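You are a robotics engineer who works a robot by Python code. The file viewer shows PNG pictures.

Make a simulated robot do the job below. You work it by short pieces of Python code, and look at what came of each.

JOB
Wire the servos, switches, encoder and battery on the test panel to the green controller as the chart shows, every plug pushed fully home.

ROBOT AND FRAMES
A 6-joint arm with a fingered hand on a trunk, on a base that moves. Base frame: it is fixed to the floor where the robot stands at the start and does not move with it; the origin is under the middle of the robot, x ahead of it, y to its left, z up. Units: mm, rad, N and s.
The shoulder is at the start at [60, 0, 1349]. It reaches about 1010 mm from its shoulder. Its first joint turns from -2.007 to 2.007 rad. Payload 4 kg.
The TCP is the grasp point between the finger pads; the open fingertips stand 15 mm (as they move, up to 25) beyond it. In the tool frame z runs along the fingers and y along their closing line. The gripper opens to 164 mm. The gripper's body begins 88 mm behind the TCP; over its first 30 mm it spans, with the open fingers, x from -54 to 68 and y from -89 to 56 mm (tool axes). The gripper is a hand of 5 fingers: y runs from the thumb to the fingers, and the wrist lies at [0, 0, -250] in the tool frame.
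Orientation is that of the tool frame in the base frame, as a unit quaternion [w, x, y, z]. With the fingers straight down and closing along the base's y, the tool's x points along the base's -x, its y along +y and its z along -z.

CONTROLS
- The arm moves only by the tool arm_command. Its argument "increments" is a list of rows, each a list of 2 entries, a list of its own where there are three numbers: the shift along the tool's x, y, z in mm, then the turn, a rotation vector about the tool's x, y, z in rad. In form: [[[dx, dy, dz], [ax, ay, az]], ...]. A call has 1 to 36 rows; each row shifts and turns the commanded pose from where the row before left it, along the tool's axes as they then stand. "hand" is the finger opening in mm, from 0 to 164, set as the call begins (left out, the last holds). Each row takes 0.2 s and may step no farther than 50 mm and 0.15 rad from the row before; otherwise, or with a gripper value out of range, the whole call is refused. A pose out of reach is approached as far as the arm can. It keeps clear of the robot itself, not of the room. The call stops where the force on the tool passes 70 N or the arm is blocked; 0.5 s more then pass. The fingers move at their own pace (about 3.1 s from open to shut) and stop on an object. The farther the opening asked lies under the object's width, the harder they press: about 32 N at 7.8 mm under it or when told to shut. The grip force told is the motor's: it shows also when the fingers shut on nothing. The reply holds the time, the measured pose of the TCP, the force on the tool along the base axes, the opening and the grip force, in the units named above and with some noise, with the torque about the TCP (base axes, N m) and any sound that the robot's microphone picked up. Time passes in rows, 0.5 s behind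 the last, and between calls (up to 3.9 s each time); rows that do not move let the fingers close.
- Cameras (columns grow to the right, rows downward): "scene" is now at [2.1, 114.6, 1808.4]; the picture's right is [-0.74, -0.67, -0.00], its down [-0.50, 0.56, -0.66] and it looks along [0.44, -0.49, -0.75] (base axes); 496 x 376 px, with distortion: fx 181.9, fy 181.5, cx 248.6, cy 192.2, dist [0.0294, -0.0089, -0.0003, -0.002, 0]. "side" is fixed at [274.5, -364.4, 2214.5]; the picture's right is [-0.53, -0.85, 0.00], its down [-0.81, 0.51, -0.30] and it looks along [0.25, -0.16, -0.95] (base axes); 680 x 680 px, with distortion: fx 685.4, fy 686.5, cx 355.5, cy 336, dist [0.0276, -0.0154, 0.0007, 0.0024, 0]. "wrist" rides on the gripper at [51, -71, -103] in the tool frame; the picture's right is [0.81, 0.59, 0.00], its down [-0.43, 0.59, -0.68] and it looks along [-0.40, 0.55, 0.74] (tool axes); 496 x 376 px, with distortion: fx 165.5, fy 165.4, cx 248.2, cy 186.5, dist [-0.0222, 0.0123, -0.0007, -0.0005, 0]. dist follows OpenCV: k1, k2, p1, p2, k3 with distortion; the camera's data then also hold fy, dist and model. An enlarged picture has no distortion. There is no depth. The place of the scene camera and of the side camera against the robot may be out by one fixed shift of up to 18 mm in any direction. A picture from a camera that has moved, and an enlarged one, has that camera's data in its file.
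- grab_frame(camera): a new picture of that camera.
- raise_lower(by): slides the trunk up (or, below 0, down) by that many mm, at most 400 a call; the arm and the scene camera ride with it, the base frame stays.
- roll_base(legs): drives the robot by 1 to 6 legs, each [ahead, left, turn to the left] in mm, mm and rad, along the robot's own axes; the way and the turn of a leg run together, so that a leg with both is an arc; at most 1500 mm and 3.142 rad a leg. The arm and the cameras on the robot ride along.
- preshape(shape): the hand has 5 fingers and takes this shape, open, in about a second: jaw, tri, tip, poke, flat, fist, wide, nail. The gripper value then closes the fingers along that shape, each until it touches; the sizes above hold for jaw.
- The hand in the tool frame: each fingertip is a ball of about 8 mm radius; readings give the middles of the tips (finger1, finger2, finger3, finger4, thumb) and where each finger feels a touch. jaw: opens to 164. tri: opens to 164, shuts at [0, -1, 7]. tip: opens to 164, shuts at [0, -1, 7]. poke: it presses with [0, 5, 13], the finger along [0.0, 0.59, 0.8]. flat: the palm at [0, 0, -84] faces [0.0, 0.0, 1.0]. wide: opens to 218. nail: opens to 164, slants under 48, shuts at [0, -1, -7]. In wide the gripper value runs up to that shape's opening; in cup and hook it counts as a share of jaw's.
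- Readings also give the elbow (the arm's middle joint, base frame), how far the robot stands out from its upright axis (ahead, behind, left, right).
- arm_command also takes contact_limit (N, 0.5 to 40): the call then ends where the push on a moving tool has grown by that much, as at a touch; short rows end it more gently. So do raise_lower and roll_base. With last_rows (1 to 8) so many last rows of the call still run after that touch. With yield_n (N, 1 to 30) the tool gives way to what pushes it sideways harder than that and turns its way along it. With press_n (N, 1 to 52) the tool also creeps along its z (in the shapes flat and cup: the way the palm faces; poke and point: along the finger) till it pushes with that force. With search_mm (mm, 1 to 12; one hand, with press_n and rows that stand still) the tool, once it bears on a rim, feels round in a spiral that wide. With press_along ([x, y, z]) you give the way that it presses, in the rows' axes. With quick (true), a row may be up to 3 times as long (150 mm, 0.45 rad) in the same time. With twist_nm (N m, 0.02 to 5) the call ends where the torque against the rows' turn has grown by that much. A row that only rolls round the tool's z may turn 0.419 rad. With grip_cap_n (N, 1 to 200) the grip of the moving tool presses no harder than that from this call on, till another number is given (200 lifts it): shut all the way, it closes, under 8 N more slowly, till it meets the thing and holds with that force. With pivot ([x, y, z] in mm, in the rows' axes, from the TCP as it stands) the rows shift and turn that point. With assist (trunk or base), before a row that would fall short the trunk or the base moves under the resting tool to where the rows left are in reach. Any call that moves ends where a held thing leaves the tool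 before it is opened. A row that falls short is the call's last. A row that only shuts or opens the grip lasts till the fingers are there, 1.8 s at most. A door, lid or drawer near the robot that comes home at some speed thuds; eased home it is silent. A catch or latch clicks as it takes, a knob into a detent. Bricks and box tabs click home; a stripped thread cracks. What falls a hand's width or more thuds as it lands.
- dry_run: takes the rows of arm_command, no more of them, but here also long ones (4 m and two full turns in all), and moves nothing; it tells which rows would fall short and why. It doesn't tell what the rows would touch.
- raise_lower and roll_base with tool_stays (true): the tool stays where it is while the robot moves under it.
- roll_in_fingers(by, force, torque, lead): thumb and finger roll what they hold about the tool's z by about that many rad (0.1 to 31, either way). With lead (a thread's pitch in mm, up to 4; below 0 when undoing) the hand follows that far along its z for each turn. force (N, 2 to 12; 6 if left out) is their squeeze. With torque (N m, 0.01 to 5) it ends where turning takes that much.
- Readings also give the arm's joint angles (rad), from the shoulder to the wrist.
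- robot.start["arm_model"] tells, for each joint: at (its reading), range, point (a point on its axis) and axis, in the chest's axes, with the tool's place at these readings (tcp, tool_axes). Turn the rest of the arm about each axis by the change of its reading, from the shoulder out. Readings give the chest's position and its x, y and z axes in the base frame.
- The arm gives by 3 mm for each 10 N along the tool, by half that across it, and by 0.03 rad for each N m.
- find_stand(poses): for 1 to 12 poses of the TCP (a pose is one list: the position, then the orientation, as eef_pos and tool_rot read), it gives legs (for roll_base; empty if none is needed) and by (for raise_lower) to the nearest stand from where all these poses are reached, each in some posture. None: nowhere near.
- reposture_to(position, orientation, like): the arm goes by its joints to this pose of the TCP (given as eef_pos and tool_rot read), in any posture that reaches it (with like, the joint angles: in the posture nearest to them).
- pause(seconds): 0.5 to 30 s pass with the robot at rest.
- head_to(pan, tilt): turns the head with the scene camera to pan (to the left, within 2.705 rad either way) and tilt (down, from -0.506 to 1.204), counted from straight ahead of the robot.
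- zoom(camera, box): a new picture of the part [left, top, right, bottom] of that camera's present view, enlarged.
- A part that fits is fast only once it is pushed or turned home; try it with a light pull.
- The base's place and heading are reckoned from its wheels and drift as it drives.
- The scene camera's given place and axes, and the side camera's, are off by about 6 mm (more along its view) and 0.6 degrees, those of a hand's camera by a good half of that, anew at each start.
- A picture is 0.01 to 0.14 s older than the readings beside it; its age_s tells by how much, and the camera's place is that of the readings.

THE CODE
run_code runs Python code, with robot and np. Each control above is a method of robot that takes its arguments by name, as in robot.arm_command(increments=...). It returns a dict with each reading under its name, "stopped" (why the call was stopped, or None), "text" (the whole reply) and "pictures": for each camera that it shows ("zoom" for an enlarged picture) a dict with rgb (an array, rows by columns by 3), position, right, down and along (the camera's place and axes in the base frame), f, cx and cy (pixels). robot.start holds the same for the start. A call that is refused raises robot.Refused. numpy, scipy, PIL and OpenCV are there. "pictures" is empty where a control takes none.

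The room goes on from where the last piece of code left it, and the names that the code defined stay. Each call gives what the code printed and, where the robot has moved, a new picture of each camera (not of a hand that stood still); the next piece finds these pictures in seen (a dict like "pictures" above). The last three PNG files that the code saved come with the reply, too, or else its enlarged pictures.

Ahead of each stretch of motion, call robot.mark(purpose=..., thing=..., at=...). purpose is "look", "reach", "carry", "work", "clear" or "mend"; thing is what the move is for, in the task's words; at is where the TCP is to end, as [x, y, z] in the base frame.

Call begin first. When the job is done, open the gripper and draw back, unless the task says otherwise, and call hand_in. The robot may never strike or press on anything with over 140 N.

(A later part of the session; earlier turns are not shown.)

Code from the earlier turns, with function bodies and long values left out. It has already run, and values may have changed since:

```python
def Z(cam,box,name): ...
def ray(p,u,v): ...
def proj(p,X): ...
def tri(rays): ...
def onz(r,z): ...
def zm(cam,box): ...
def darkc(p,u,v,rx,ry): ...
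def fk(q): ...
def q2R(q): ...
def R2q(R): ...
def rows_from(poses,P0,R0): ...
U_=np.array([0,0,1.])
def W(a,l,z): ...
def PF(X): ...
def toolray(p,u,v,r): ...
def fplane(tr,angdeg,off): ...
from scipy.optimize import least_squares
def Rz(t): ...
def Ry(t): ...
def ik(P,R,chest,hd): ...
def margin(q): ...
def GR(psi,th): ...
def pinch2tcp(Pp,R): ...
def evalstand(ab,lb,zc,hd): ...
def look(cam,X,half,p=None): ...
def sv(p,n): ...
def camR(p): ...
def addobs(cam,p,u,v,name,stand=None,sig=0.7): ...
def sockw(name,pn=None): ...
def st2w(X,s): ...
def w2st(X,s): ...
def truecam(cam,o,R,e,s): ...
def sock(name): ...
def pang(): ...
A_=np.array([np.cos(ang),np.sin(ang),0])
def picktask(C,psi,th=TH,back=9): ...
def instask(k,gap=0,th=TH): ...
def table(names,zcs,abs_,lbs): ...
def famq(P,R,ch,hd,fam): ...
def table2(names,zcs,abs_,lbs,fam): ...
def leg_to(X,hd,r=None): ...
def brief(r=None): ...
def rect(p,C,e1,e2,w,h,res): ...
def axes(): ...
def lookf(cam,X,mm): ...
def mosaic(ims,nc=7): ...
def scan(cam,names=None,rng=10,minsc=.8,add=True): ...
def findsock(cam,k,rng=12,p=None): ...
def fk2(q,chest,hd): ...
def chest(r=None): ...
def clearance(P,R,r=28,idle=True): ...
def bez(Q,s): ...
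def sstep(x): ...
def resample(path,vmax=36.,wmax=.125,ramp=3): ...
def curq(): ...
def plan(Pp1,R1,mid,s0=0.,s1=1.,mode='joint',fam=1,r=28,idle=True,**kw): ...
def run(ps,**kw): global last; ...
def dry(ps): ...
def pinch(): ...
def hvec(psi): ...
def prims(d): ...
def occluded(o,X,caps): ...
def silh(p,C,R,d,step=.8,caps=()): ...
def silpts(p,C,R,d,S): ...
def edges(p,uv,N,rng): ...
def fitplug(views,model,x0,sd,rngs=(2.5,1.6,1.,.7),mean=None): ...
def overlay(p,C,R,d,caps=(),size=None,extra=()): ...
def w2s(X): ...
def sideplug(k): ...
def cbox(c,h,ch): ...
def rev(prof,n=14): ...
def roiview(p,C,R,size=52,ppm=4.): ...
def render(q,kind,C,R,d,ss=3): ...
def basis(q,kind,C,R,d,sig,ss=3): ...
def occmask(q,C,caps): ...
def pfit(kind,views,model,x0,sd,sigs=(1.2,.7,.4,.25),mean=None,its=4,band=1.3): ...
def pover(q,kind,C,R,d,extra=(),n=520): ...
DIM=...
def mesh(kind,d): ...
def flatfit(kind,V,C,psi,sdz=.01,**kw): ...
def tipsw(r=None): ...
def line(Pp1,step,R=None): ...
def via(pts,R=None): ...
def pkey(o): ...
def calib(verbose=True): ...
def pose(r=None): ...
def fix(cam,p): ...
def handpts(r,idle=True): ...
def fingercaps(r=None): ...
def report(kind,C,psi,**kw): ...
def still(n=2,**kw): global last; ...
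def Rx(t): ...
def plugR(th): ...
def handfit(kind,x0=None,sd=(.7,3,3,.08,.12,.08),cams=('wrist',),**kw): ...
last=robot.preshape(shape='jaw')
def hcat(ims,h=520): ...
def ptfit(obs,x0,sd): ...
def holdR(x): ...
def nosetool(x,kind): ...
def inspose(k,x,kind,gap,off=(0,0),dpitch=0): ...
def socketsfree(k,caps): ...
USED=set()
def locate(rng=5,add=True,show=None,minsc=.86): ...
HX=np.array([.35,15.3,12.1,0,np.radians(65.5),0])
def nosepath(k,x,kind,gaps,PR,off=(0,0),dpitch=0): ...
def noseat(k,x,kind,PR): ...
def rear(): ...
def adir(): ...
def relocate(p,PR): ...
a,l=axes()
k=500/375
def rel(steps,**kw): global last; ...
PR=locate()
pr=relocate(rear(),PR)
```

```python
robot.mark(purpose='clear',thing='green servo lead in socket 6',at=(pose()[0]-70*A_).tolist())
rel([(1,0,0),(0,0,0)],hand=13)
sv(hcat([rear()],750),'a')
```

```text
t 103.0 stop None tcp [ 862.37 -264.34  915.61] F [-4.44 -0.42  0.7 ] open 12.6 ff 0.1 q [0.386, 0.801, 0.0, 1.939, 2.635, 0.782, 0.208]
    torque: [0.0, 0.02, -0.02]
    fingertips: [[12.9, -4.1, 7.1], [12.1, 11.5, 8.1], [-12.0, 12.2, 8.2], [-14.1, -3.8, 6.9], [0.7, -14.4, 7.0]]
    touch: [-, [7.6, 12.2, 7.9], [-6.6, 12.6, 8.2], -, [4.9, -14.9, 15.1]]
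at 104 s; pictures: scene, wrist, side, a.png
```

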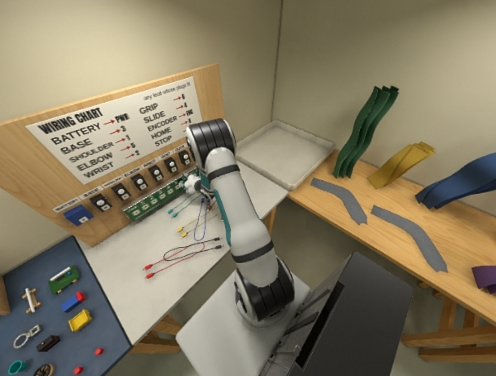

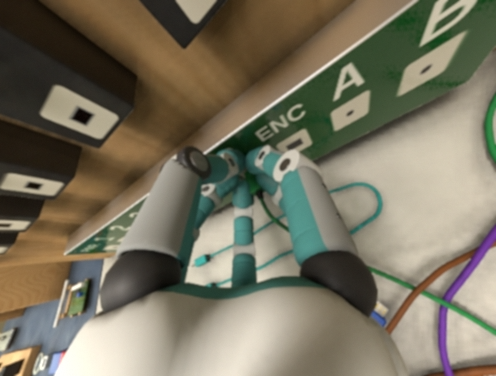

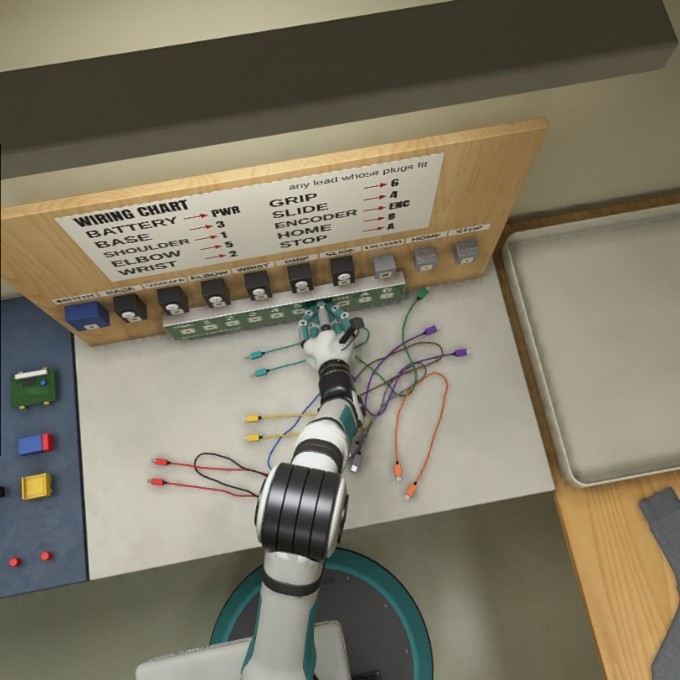

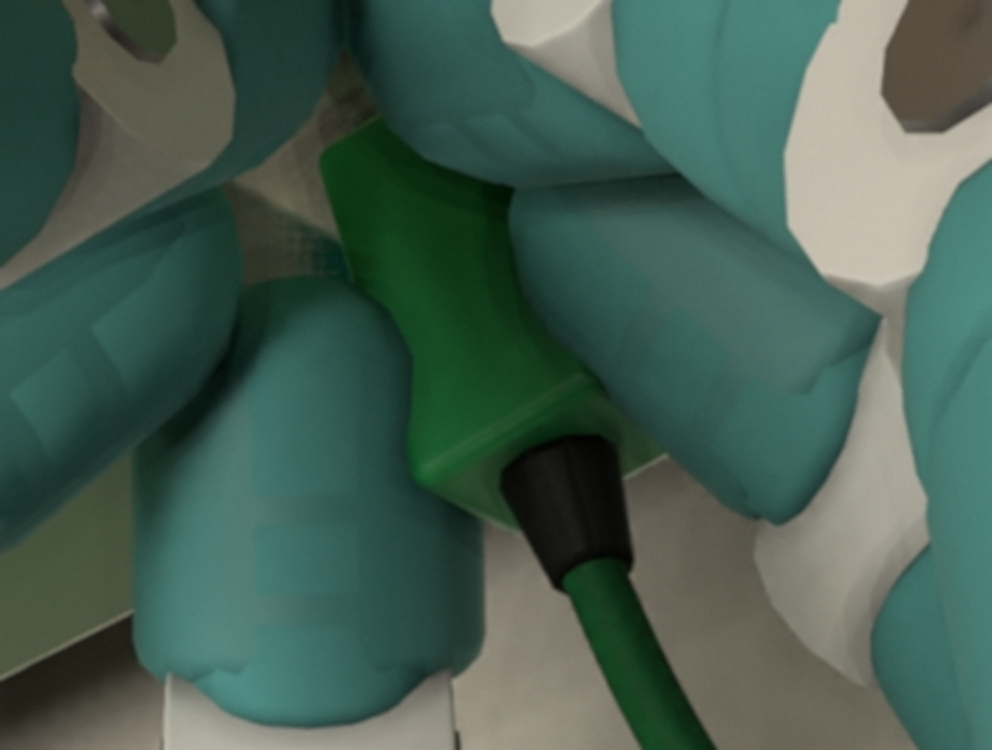

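```python
rel([(-1.5,0,0),(-2.5,0,0),(-4,0,0),(-7,0,1),(-11,0,5),(-14,0,11),(-12,0,14),(-6,0,9)],hand=41)
USED.add('6');PR=locate()
def seatfit(k,kind,cams=('wrist','side','scene'),PR=None,show=True):
    a,l=axes();S=sock(k);caps=fingercaps()
    m=lambda x:(S+(x[0]-12)*a+x[3]*l+x[4]*U_-12*(x[1]*l+x[2]*U_)*0,Rz(pang()+x[1])@Ry(-x[2]),np.r_[DIM[kind][:4],.3,DIM[kind][5:]])
    V=[]
    for c_ in cams:
        p=lookf(c_,S-14*a,26)
        if p is None: continue
        if c_=='wrist' and PR is not None: p=relocate(p,PR)
        V.append((p,caps,1. if c_=='wrist' else .5))
    x,e,s,Qs=pfit(kind,V,m,[0,0,0,0,0],[3,.03,.03,.15,.15],sigs=(1.,.5,.25))
    print(k,'gap to plate',round(-x[0],2),'yaw, pitch',np.degrees(x[1:3]),x[3:],e)
    return -x[0],[pover(q,kind,*m(x),n=400) for q in Qs]
g,ims=seatfit('6','servo',('wrist',),PR);g,ims2=seatfit('6','servo',('side',),PR)
sv(hcat(ims+ims2+[lookf('side',sock('6')-12*A_,18)],500),'a')
sv(zm('side',[230,270,500,540]),'b')
```

```text
t 105.7 stop None tcp [ 806.24 -264.72  954.63] F [-0.06 -0.13  0.1 ] open 40.4 ff 0.1 q [0.436, 0.628, 0.0, 2.142, 2.588, 0.819, 0.209]
    torque: [0.0, 0.02, 0.03]
    fingertips: [[27.3, -7.8, 6.8], [17.3, 23.2, 6.9], [-17.1, 23.2, 6.4], [-26.8, -8.9, 5.5], [-0.6, -29.3, 6.6]]
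located by ['A', 'B', 'BASE', 'SHOULDER', 'ELBOW', 'WRIST', 'GRIP'] shift [-0.68  0.17  0.5 ] turn mrad [ 0.59 -0.51 -0.42] sd [0.11 0.12 0.17] chi 0.12
6 gap to plate 1.35 yaw, pitch [0.76 0.46] [ 0.01 -0.01] [(3404, 0.385)]
6 gap to plate 2.58 yaw, pitch [ 0.81 -0.12] [ 0.05 -0.02] [(3173, 0.295)]
at 106 s; pictures: scene, wrist, side, a.png, b.png
```

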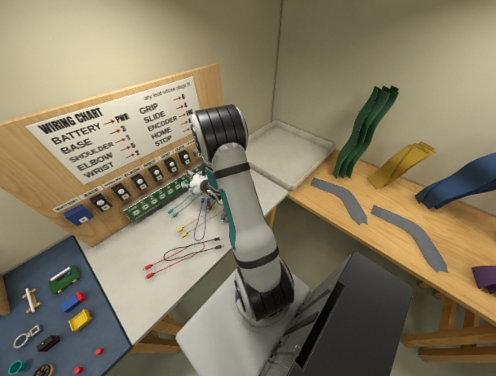

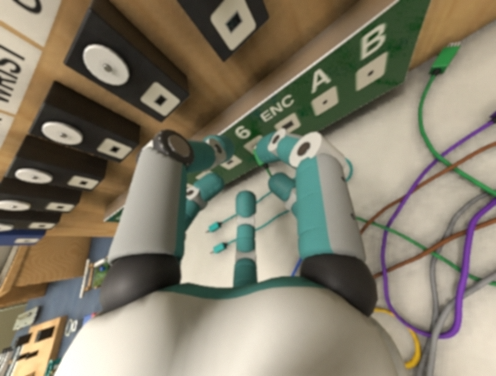

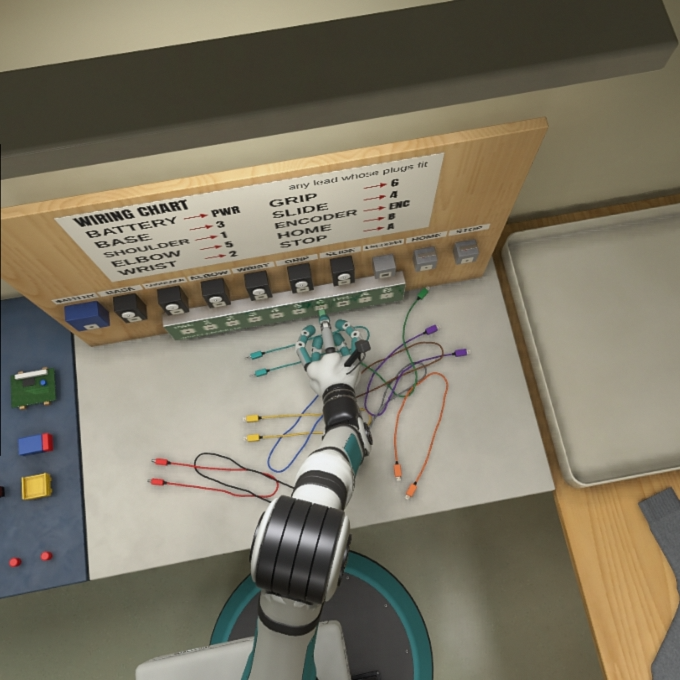

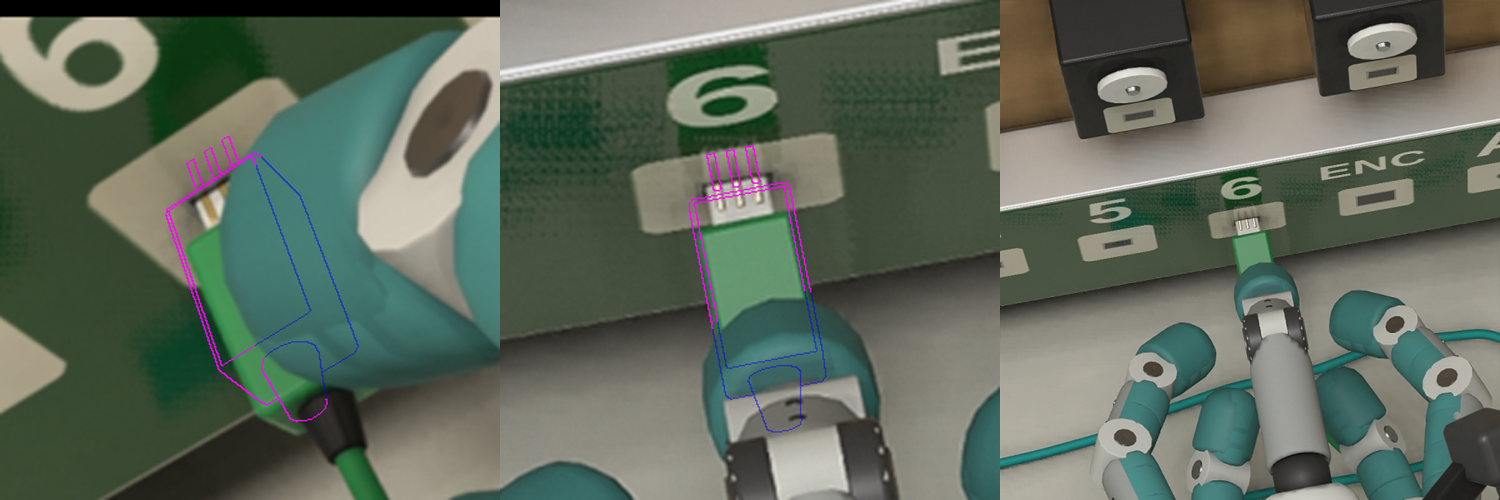

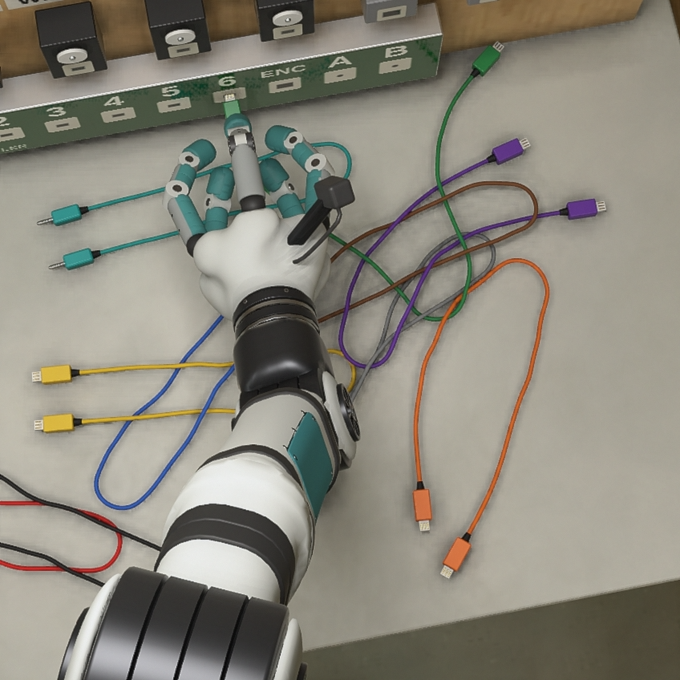

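```python
def seatfit(k,kind,cams=('wrist','side','scene'),PR=None,g0=0.,sdg=3):
    a,l=axes();S=sock(k);caps=fingercaps()
    def m(x):
        Rp=Rz(pang()+x[1])@Ry(-x[2]);d=DIM[kind].copy();d[4]=max(.3,min(d[4],x[0]))
        if kind=='servo': d=np.r_[d,min(1.9,d[4]),min(6.8,d[4]),2.54,.8]
        else: d[7]=min(.1,d[4]/2)
        return S+x[3]*l+x[4]*U_-(x[0]+12)*Rp[:,0],Rp,d
    V=[]
    for c_ in cams:
        p=lookf(c_,S-(14+g0)*a,26)
        if p is None: continue
        if c_=='wrist' and PR is not None: p=relocate(p,PR)
        V.append((p,caps,1. if c_=='wrist' else .5))
    x,e,s,Qs=pfit(kind,V,m,[g0,0,0,0,0],[sdg,.04,.06,.2,.2],sigs=(1.,.5,.25))
    print(k,'gap to plate',round(x[0],2),'yaw, pitch',np.degrees(x[1:3]),x[3:],e)
    return x,[pover(q,kind,*m(x),n=400) for q in Qs]
g,ims=seatfit('6','servo',('wrist','side'),PR,g0=6)
sv(hcat(ims+[lookf('scene',sock('6')-12*A_,18)],500),'a')
```

```text
6 gap to plate 5.93 yaw, pitch [1.52 6.21] [ 0.3  -0.29] [(3243, 0.407), (2585, 0.143)]
at 106 s; pictures: a.png
```

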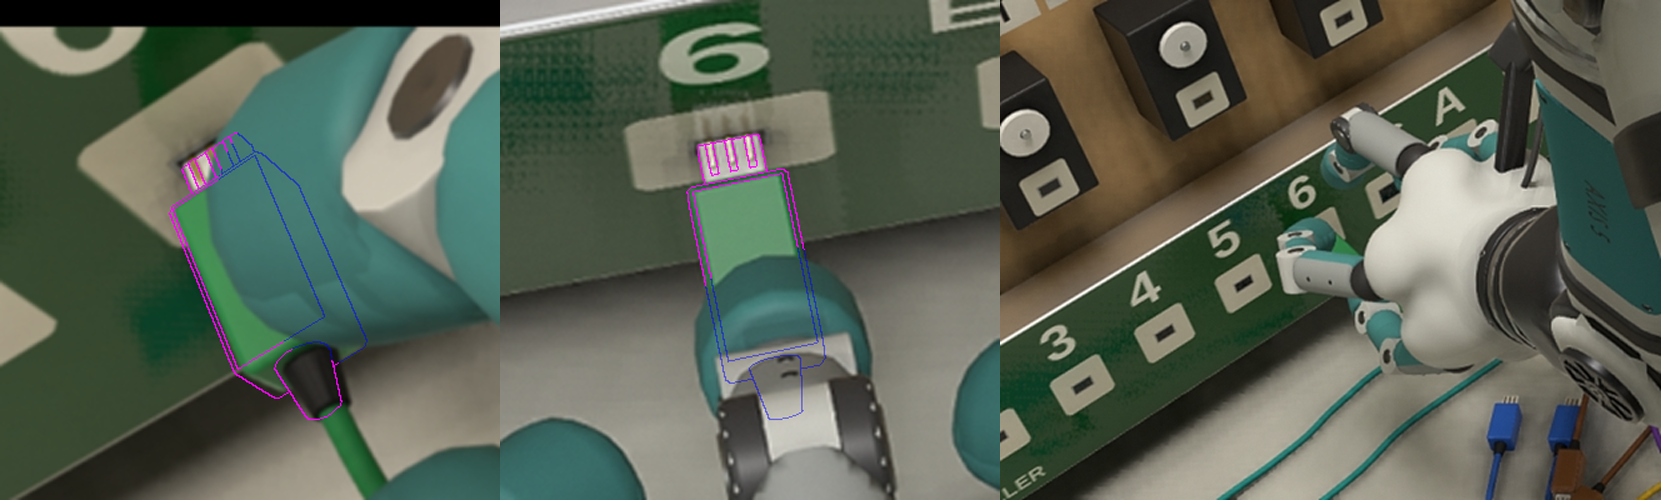

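```python
def ptpath(pts,PT,PR,R=None):
    "world points for the tool point PT, corrected by the located pose"
    P,R0=pose();dR=R0@PR[1].T;R=PR[1] if R is None else R
    return [(P+dR@(X-R@PT-PR[0]),dR@R) for X in pts]
def sp(k,i,le,up):
    a,l=axes();return sock(k)+i*a+le*l+up*U_
PP=np.array([0,15,7.]);Rp=GR(pang(),np.radians(68))
p0=PR[0]+PR[1]@PP;T=sp('6',-41,-.5,-4)
robot.mark(purpose='mend',thing='green servo lead in socket 6',at=(sp('6',-30,0,0)-Rp@PP).tolist())
run(ptpath([bez([p0,T+np.array([0,0,22])-5*A_,T],s) for s in (.08,.22,.4,.58,.74,.87,.96,1)],PP,PR,Rp),hand=21)
PR=locate();print('push point',PF(PR[0]+PR[1]@PP-sock('6')))
g,ims=seatfit('6','servo',('wrist',),PR,g0=6)
sv(hcat(ims+[rear()],500),'a')
```

```text
t 107.9 stop None tcp [ 839.44 -263.26  908.79] F [ 0.48 -0.14 -0.6 ] open 21.3 ff 0.1 q [0.405, 0.806, 0.0, 2.007, 2.653, 0.887, 0.161]
    torque: [0.01, 0.02, -0.01]
    fingertips: [[17.2, -6.1, 6.0], [11.4, 15.7, 6.1], [-11.1, 14.9, 7.4], [-17.3, -5.6, 5.8], [0.0, -19.6, 5.6]]
located by ['ENC', 'A', 'B', 'WRIST', 'GRIP'] shift [-0.1  -0.36  0.36] turn mrad [-0.45 -0.55  0.16] sd [0.13 0.1  0.13] chi 0.18
push point [-40.81   0.17  -3.36]
6 gap to plate 7.04 yaw, pitch [-0.11  2.18] [-0.14 -0.05] [(3620, 0.337)]
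at 108 s; pictures: scene, wrist, side, a.png
```

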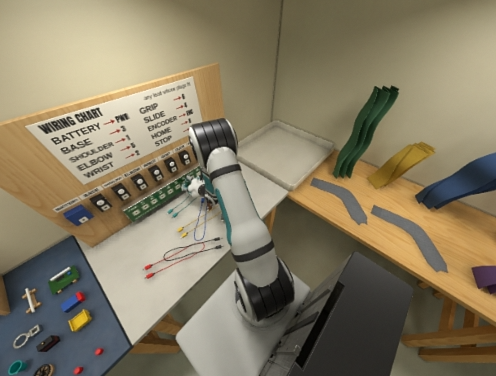

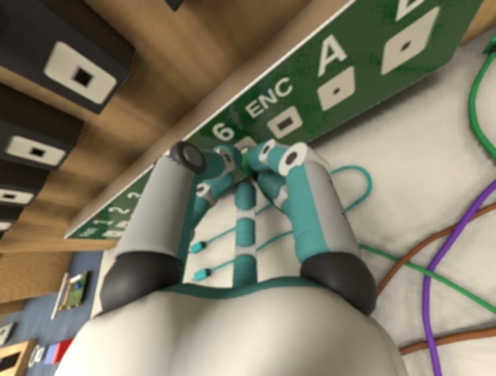

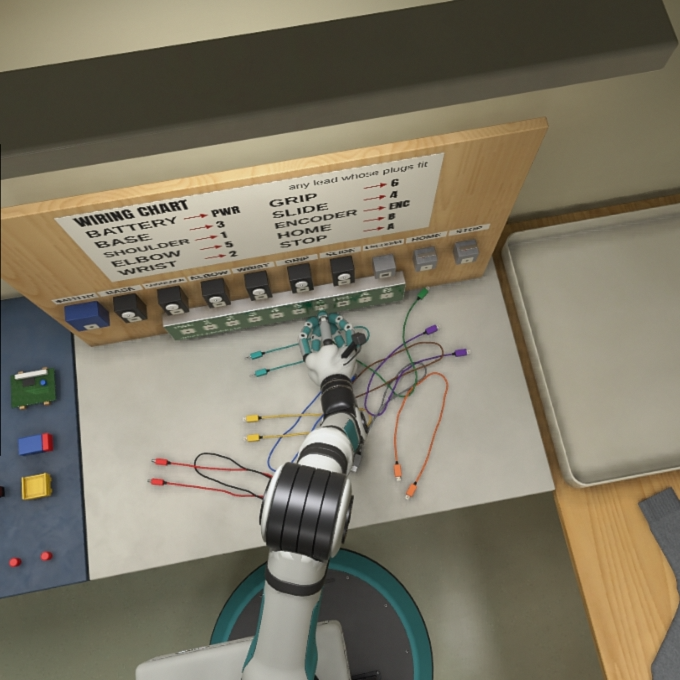

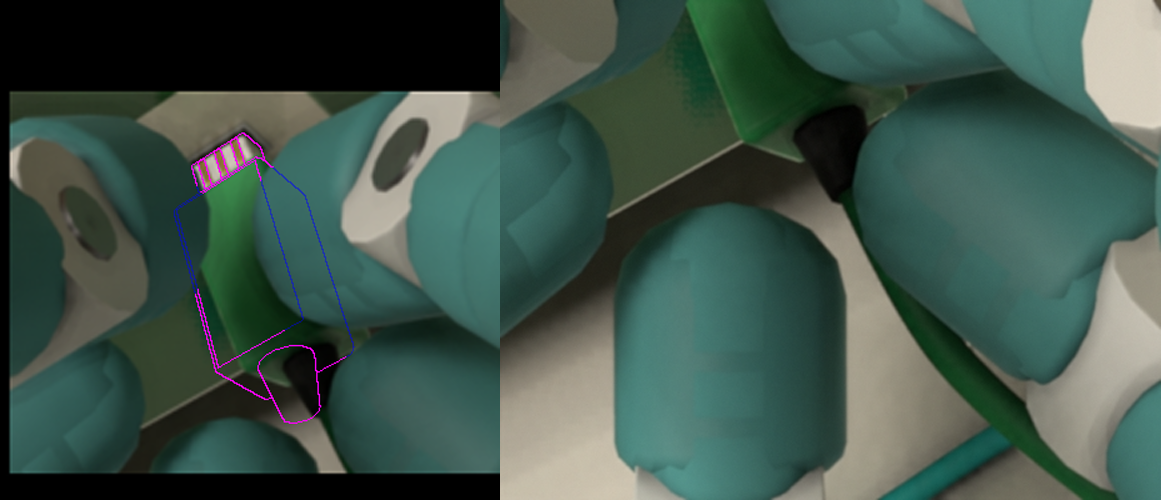

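```python
P,R=pose();pr=relocate(lookf('wrist',sock('6')-22*A_,26),PR);sv(hcat([pr],1125),'a')
sv(hcat([lookf('side',sock('6')-12*A_,18),lookf('scene',sock('6')-12*A_,18)],680),'b')
```

```text
at 108 s; pictures: a.png, b.png
```

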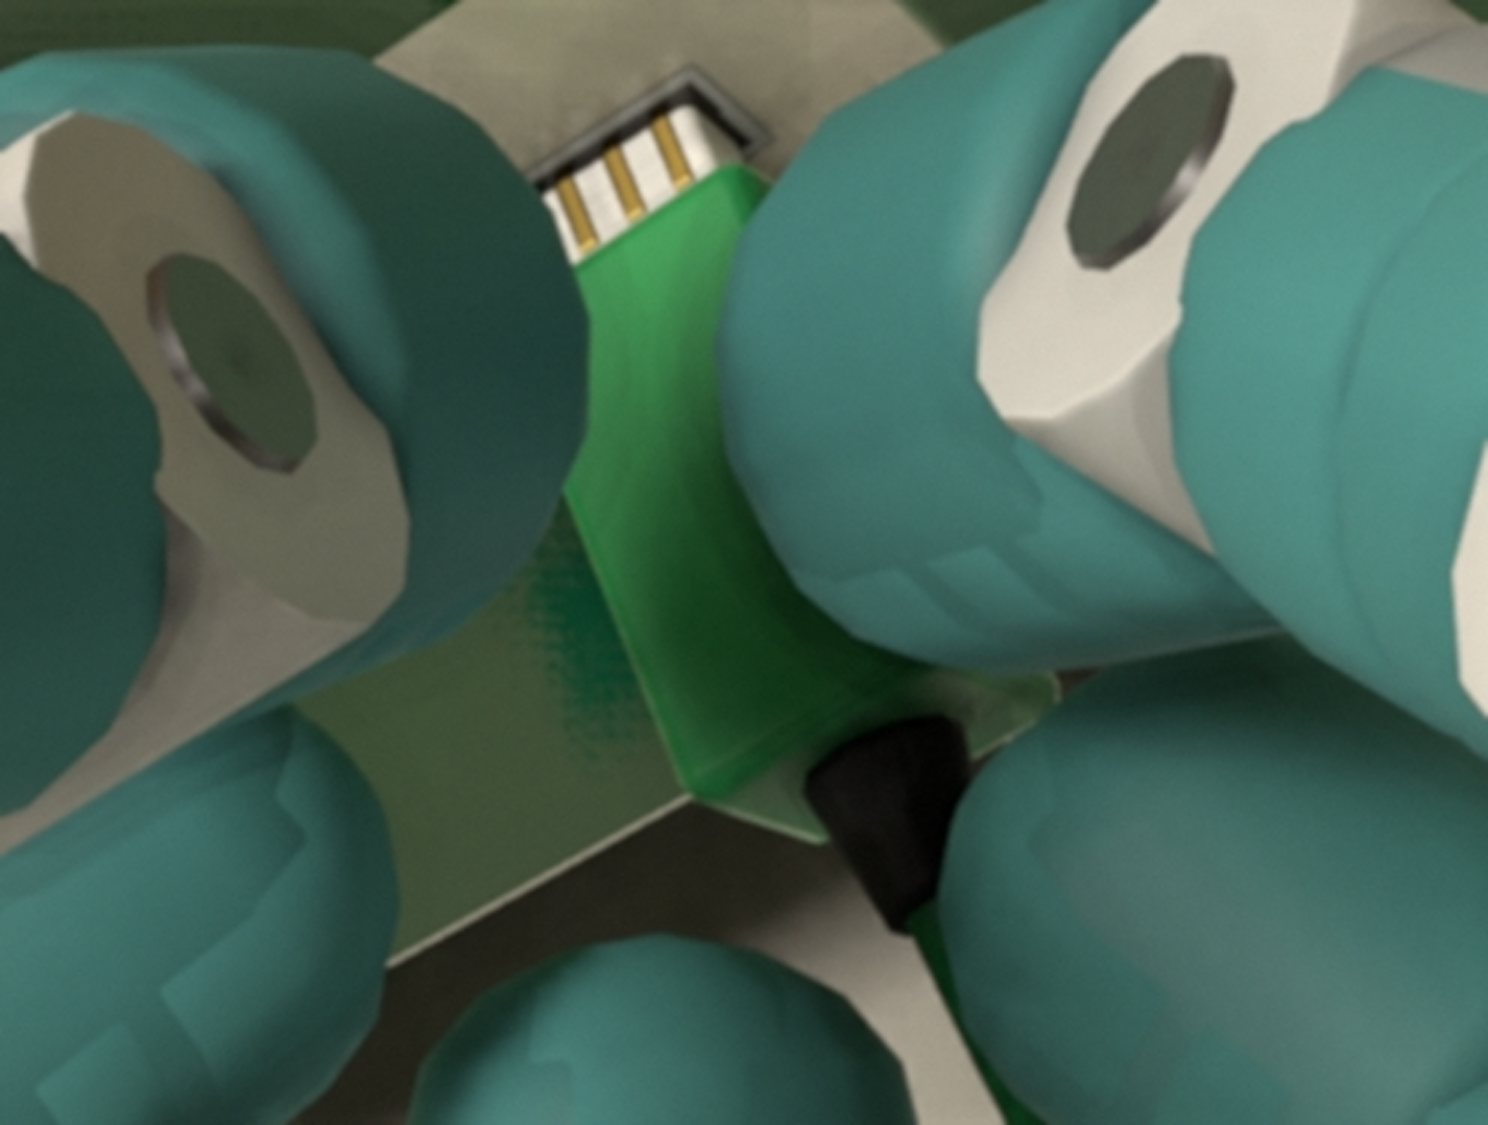

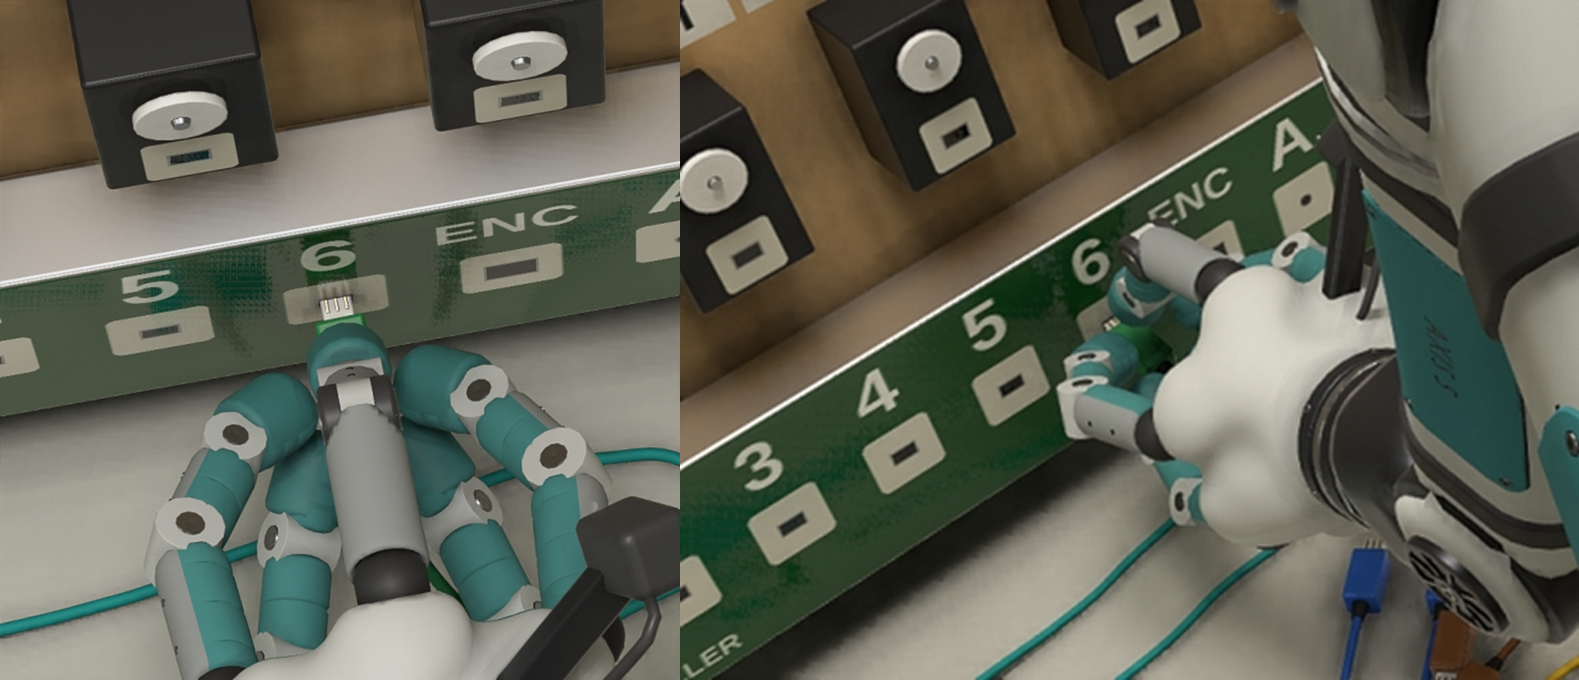

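```python
a,l=axes();S=sock('6')
obs=[((-11.7,6.2,5.2),(695,790)),((11.7,-6.2,5.2),(735,167)),((-11.7,6.2,-5.2),(820,840)),((-11.7,-6.2,-5.2),(1056,690)),((-18.6,0,0),(932,912)),((13.9,0,2),(635,215))]
def mm(x):
    Rp=Rz(pang()+x[1])@Ry(-x[2])@Rx(x[5]);return S+x[3]*l+x[4]*U_-(x[0]+12)*Rp[:,0],Rp
def res(x):
    C_,Rp=mm(x);return np.concatenate([(proj(pr,C_+Rp@np.array(X))-np.array(uv)/3)/2 for X,uv in obs]+[np.array([x[3]/.3,x[4]/.4,x[5]/.05,x[1]/.05])])
s=least_squares(res,[6,0,.1,0,0,0]);x=s.x;print(x[0],np.degrees(x[[1,2,5]]),x[3:5],s.fun)
C_,Rp=mm(x);print('rear',PF(C_-12*Rp[:,0]-S),'boot end',PF(C_-18.6*Rp[:,0]-S))
```

```text
4.991799447366992 [ 1.22 12.69 -1.39] [-0.04 -0.26] [-0.75  2.41 -0.21 -1.86 -0.88  0.04  0.35  1.44  1.07 -1.88  0.12 -0.13 -0.12 -0.64 -0.49  0.43]
rear [-28.28  -0.56  -6.63] boot end [-34.72  -0.68  -8.07]
at 108 s; pictures: none, as the robot has not moved
```

```python
pts=[(-39,-.3,-5.5),(-37,-.5,-7),(-35.3,-.5,-7),(-34.3,-.4,-6),(-33.8,-.2,-4.3),(-33.3,0,-2.6),(-32.7,0,-1.2),(-32,0,-.3),(-31,0,0),(-30,0,0),(-29,0,0),(-28,0,0),(-27,0,0),(-26,0,0),(-25,0,0)]
run(ptpath([sp('6',*p) for p in pts],PP,PR),contact_limit=13)
PR=locate();print('push point',PF(PR[0]+PR[1]@PP-sock('6')))
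pr=relocate(lookf('wrist',sock('6')-18*A_,26),PR);sv(hcat([pr],750),'a')
```

```text
t 111.3 stop None tcp [ 849.38 -266.32  909.83] F [-10.78  -3.18  -1.2 ] open 21.9 ff 0.1 q [0.396, 0.813, 0.0, 1.972, 2.656, 0.85, 0.18]
    torque: [0.06, 0.23, -0.08]
    fingertips: [[17.2, -6.1, 6.0], [10.6, 15.2, 5.8], [-10.6, 15.5, 6.4], [-17.3, -5.6, 5.8], [0.0, -19.6, 5.6]]
    touch: [-, [8.4, 16.1, 15.2], -, -, -]
located by ['A', 'B', 'WRIST', 'GRIP'] shift [0.36 0.48 0.11] turn mrad [ 0.12 -0.24  0.49] sd [0.13 0.12 0.12] chi 0.07
push point [-30.58  -1.97  -2.58]
at 111 s; pictures: scene, wrist, side, a.png
```

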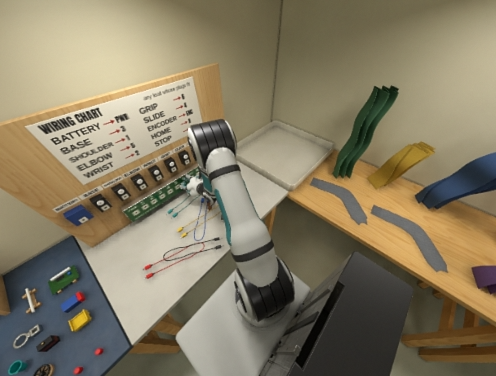

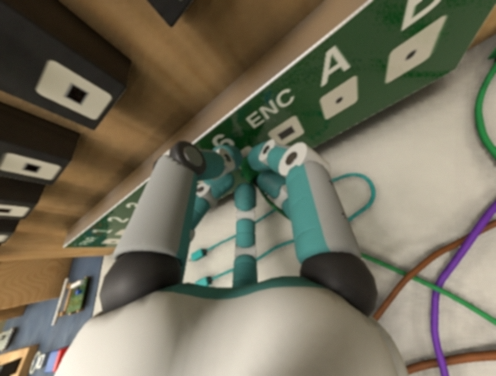

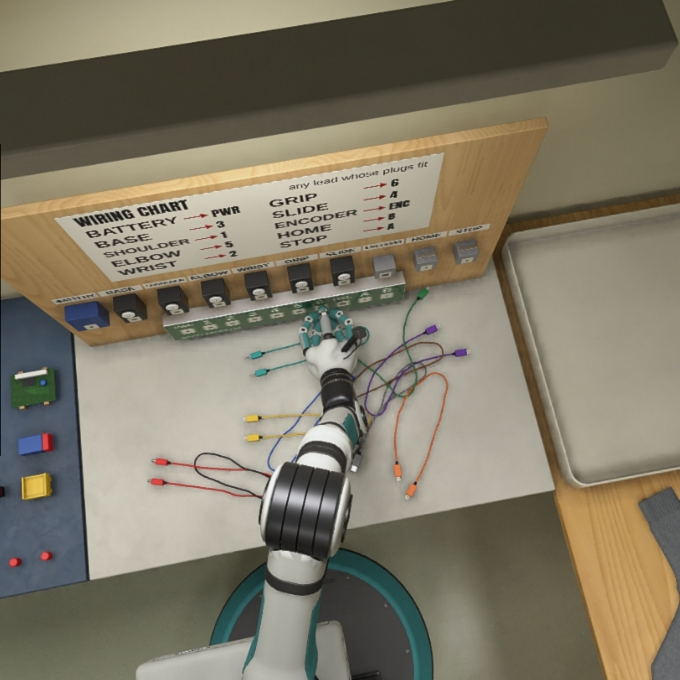

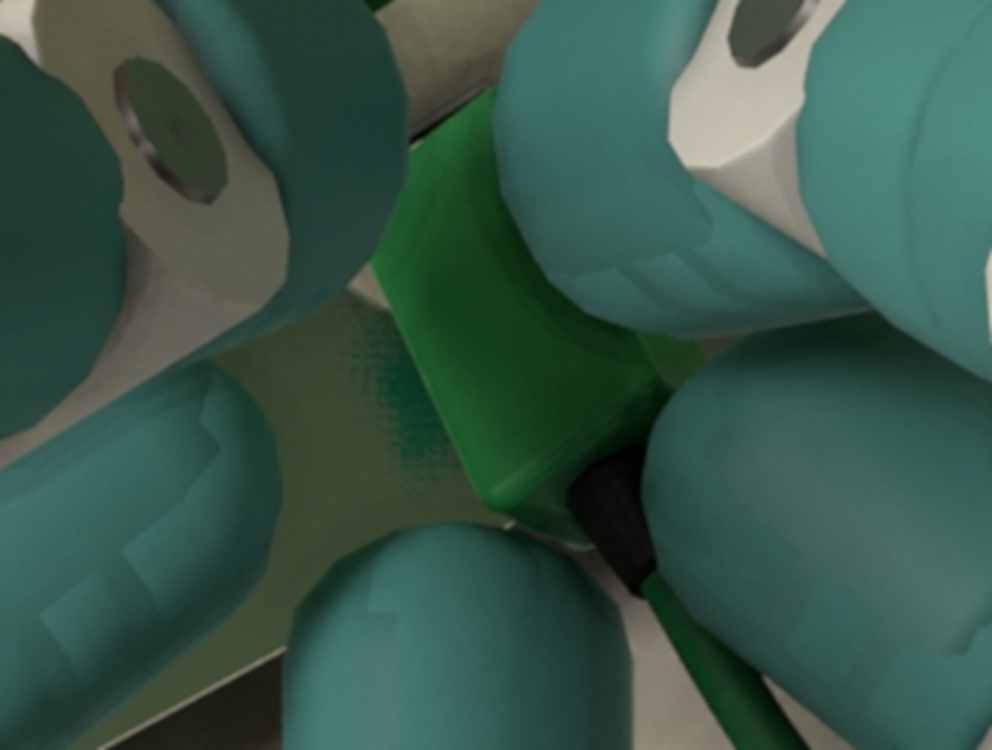

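```python
def sockfit(k,pr,obs,kk,lines=(),x0=(2,0,.05,0,0,0)):
    a,l=axes();S=sock(k)
    def mm(x):
        Rp=Rz(pang()+x[1])@Ry(-x[2])@Rx(x[5]);return S+x[3]*l+x[4]*U_-(x[0]+12)*Rp[:,0],Rp
    def res(x):
        C_,Rp=mm(x);o=[(proj(pr,C_+Rp@np.array(X))-np.array(uv)/kk)/2 for X,uv in obs]
        for X1,X2,uv in lines:
            u1,u2=proj(pr,C_+Rp@np.array(X1)),proj(pr,C_+Rp@np.array(X2));n=np.array([u2[1]-u1[1],u1[0]-u2[0]]);o.append([(np.array(uv)/kk-u1)@n/np.linalg.norm(n)/1.5])
        return np.concatenate(o+[np.array([x[3]/.3,x[4]/.4,x[5]/.05,x[1]/.08])])
    s=least_squares(res,x0);x=s.x;print('gap',round(x[0],2),'yaw,pitch,roll',np.degrees(x[[1,2,5]]),x[3:5],s.fun)
    C_,Rp=mm(x);print('rear',PF(C_-12*Rp[:,0]-S));return x
x=sockfit('6',pr,[((-11.7,6.2,5.2),(488,500)),((-11.7,6.2,-5.2),(585,547)),((-11.7,-6.2,5.2),(660,385))],2,[((11.8,6,5.3),(11.8,-6,5.3),(410,150)),((11.8,6,5.3),(11.8,-6,5.3),(492,92)),((11,6.4,5.3),(-11,6.4,5.3),(372,260))])
```

```text
gap 2.25 yaw,pitch,roll [7.85 3.96 0.07] [-0.48 -0.49] [ 0.53  1.41 -1.22  0.74  0.37 -0.87  0.48 -1.35  0.33 -1.59 -1.22  0.02  1.71]
rear [-25.95  -3.98  -2.3 ]
at 111 s; pictures: none, as the robot has not moved
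```

```python
rel([(-1.5,1,.5),(-.5,1.2,.7),(0,1,.5),(.7,.3,0),(.8,0,0),(.8,0,0),(.7,0,0)],contact_limit=8)
PR=locate();print('push point',PF(PR[0]+PR[1]@PP-sock('6')))
pr=relocate(lookf('wrist',sock('6')-18*A_,26),PR);sv(hcat([pr],750),'a')
```

```text
t 113.1 stop None tcp [ 850.66 -262.45  912.72] F [-9.3  -3.68 -0.3 ] open 21.6 ff 0.1 q [0.389, 0.805, 0.0, 1.977, 2.663, 0.846, 0.178]
    torque: [-0.02, 0.22, -0.11]
    fingertips: [[17.2, -6.1, 6.0], [10.6, 15.2, 5.8], [-10.6, 15.5, 6.4], [-17.3, -5.6, 5.8], [0.0, -19.6, 5.6]]
    touch: [-, [6.4, 15.8, 14.9], -, -, -]
    heard: snap
located by ['A', 'B', 'WRIST', 'GRIP'] shift [-0.23 -0.39  0.51] turn mrad [-1.03  0.09 -0.36] sd [0.13 0.11 0.11] chi 0.15
push point [-29.87   1.02   0.71]
at 113 s; pictures: scene, wrist, side, a.png
```

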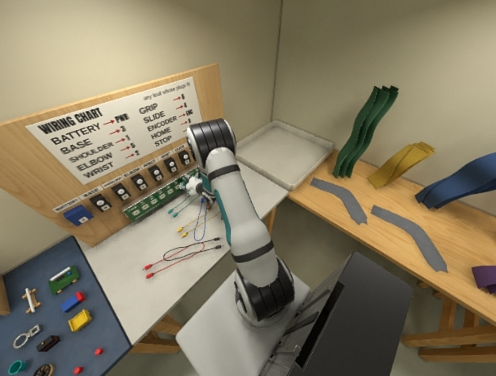

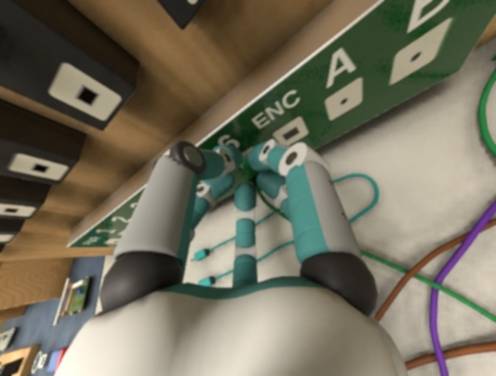

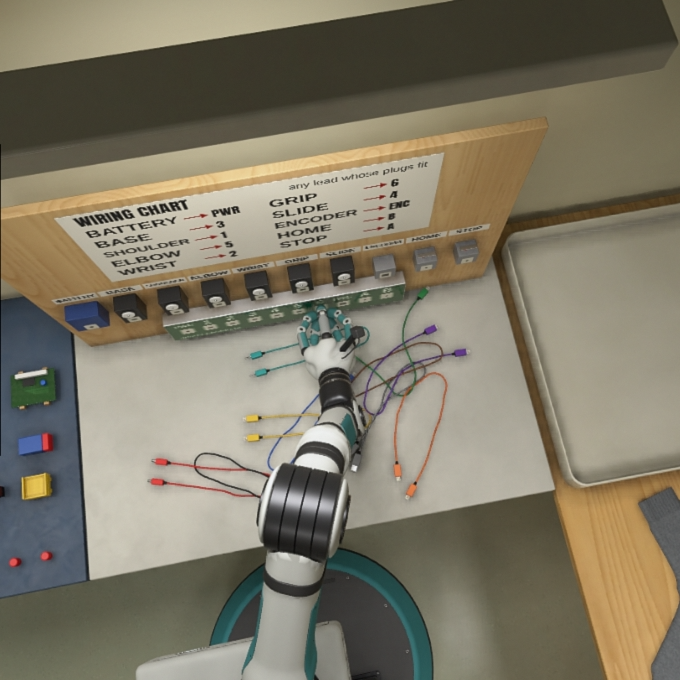

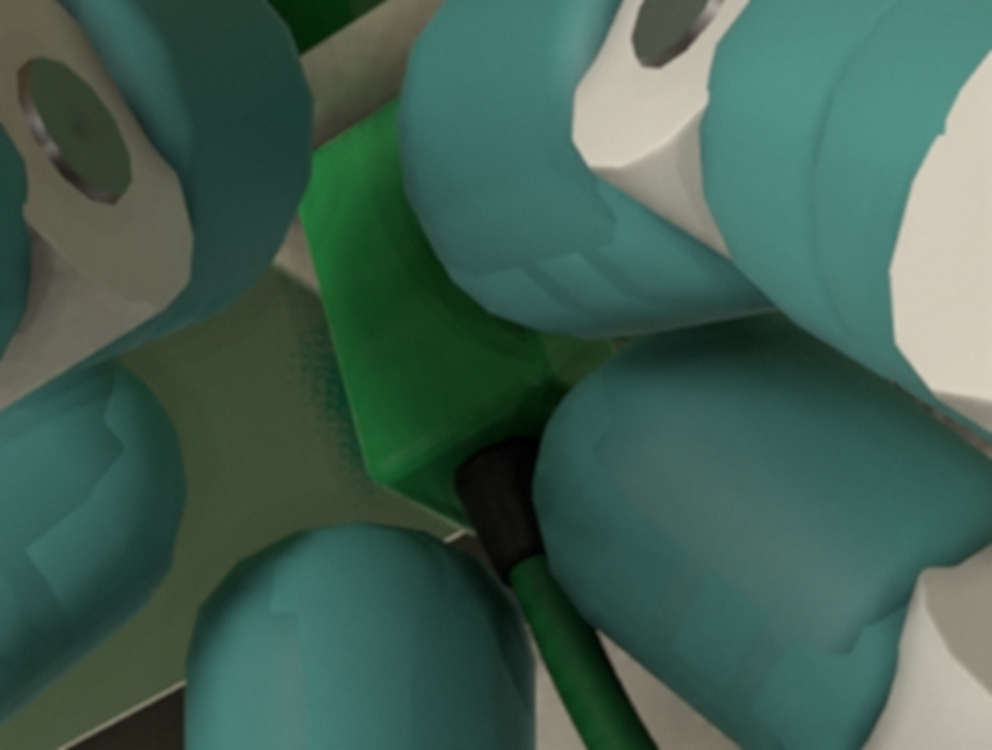

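```python
x=sockfit('6',pr,[((-11.7,6.2,5.2),(372,477))],2,[((11.8,6,5.3),(11.8,-6,5.3),(316,152)),((11.8,6,5.3),(11.8,-6,5.3),(396,102)),((11,6.4,5.3),(-11,6.4,5.3),(302,220)),((-11.8,6.4,5.3),(-11.8,6.4,-5.3),(466,531))])
robot.mark(purpose='clear',thing='green servo lead in socket 6',at=(pose()[0]-60*A_+70*U_).tolist())
rel([(-4,0,0),(-6,0,2),(-10,0,9),(-14,0,17),(-14,0,20),(-10,0,16),(-4,0,8)],hand=39)
PR=locate();g,ims=seatfit('6','servo',('wrist','side'),PR,g0=0.3)
sv(hcat(ims+[lookf('scene',sock('6')-12*A_,18)],500),'a')
sv(zm('side',[230,270,500,540]),'b')
```

```text
gap -0.07 yaw,pitch,roll [ 0.94 -2.24 -1.73] [ 0.03 -0.06] [ 0.46 -0.18  0.3  -0.89 -0.39  0.79  0.08 -0.14 -0.6   0.21]
rear [-23.91  -0.3    0.88]
t 114.9 stop None tcp [ 792.88 -260.15  985.62] F [-1.03  1.    0.  ] open 39.3 ff 0.1 q [0.443, 0.546, 0.0, 2.208, 2.581, 0.843, 0.222]
    torque: [-0.01, 0.0, -0.02]
    fingertips: [[26.4, -9.2, 6.5], [15.4, 22.2, 6.9], [-15.9, 21.6, 5.9], [-25.4, -7.4, 5.7], [-0.2, -26.8, 6.3]]
located by ['5', 'A', 'B', 'BASE', 'SHOULDER', 'GRIP', 'SLIDE'] shift [ 0.09 -0.49 -0.44] turn mrad [-0.71  0.11 -0.48] sd [0.15 0.13 0.16] chi 0.13
6 gap to plate -0.17 yaw, pitch [-0.11  1.19] [0.18 0.07] [(638, 0.313), (3984, 0.119)]
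at 115 s; pictures: scene, wrist, side, a.png, b.png
```

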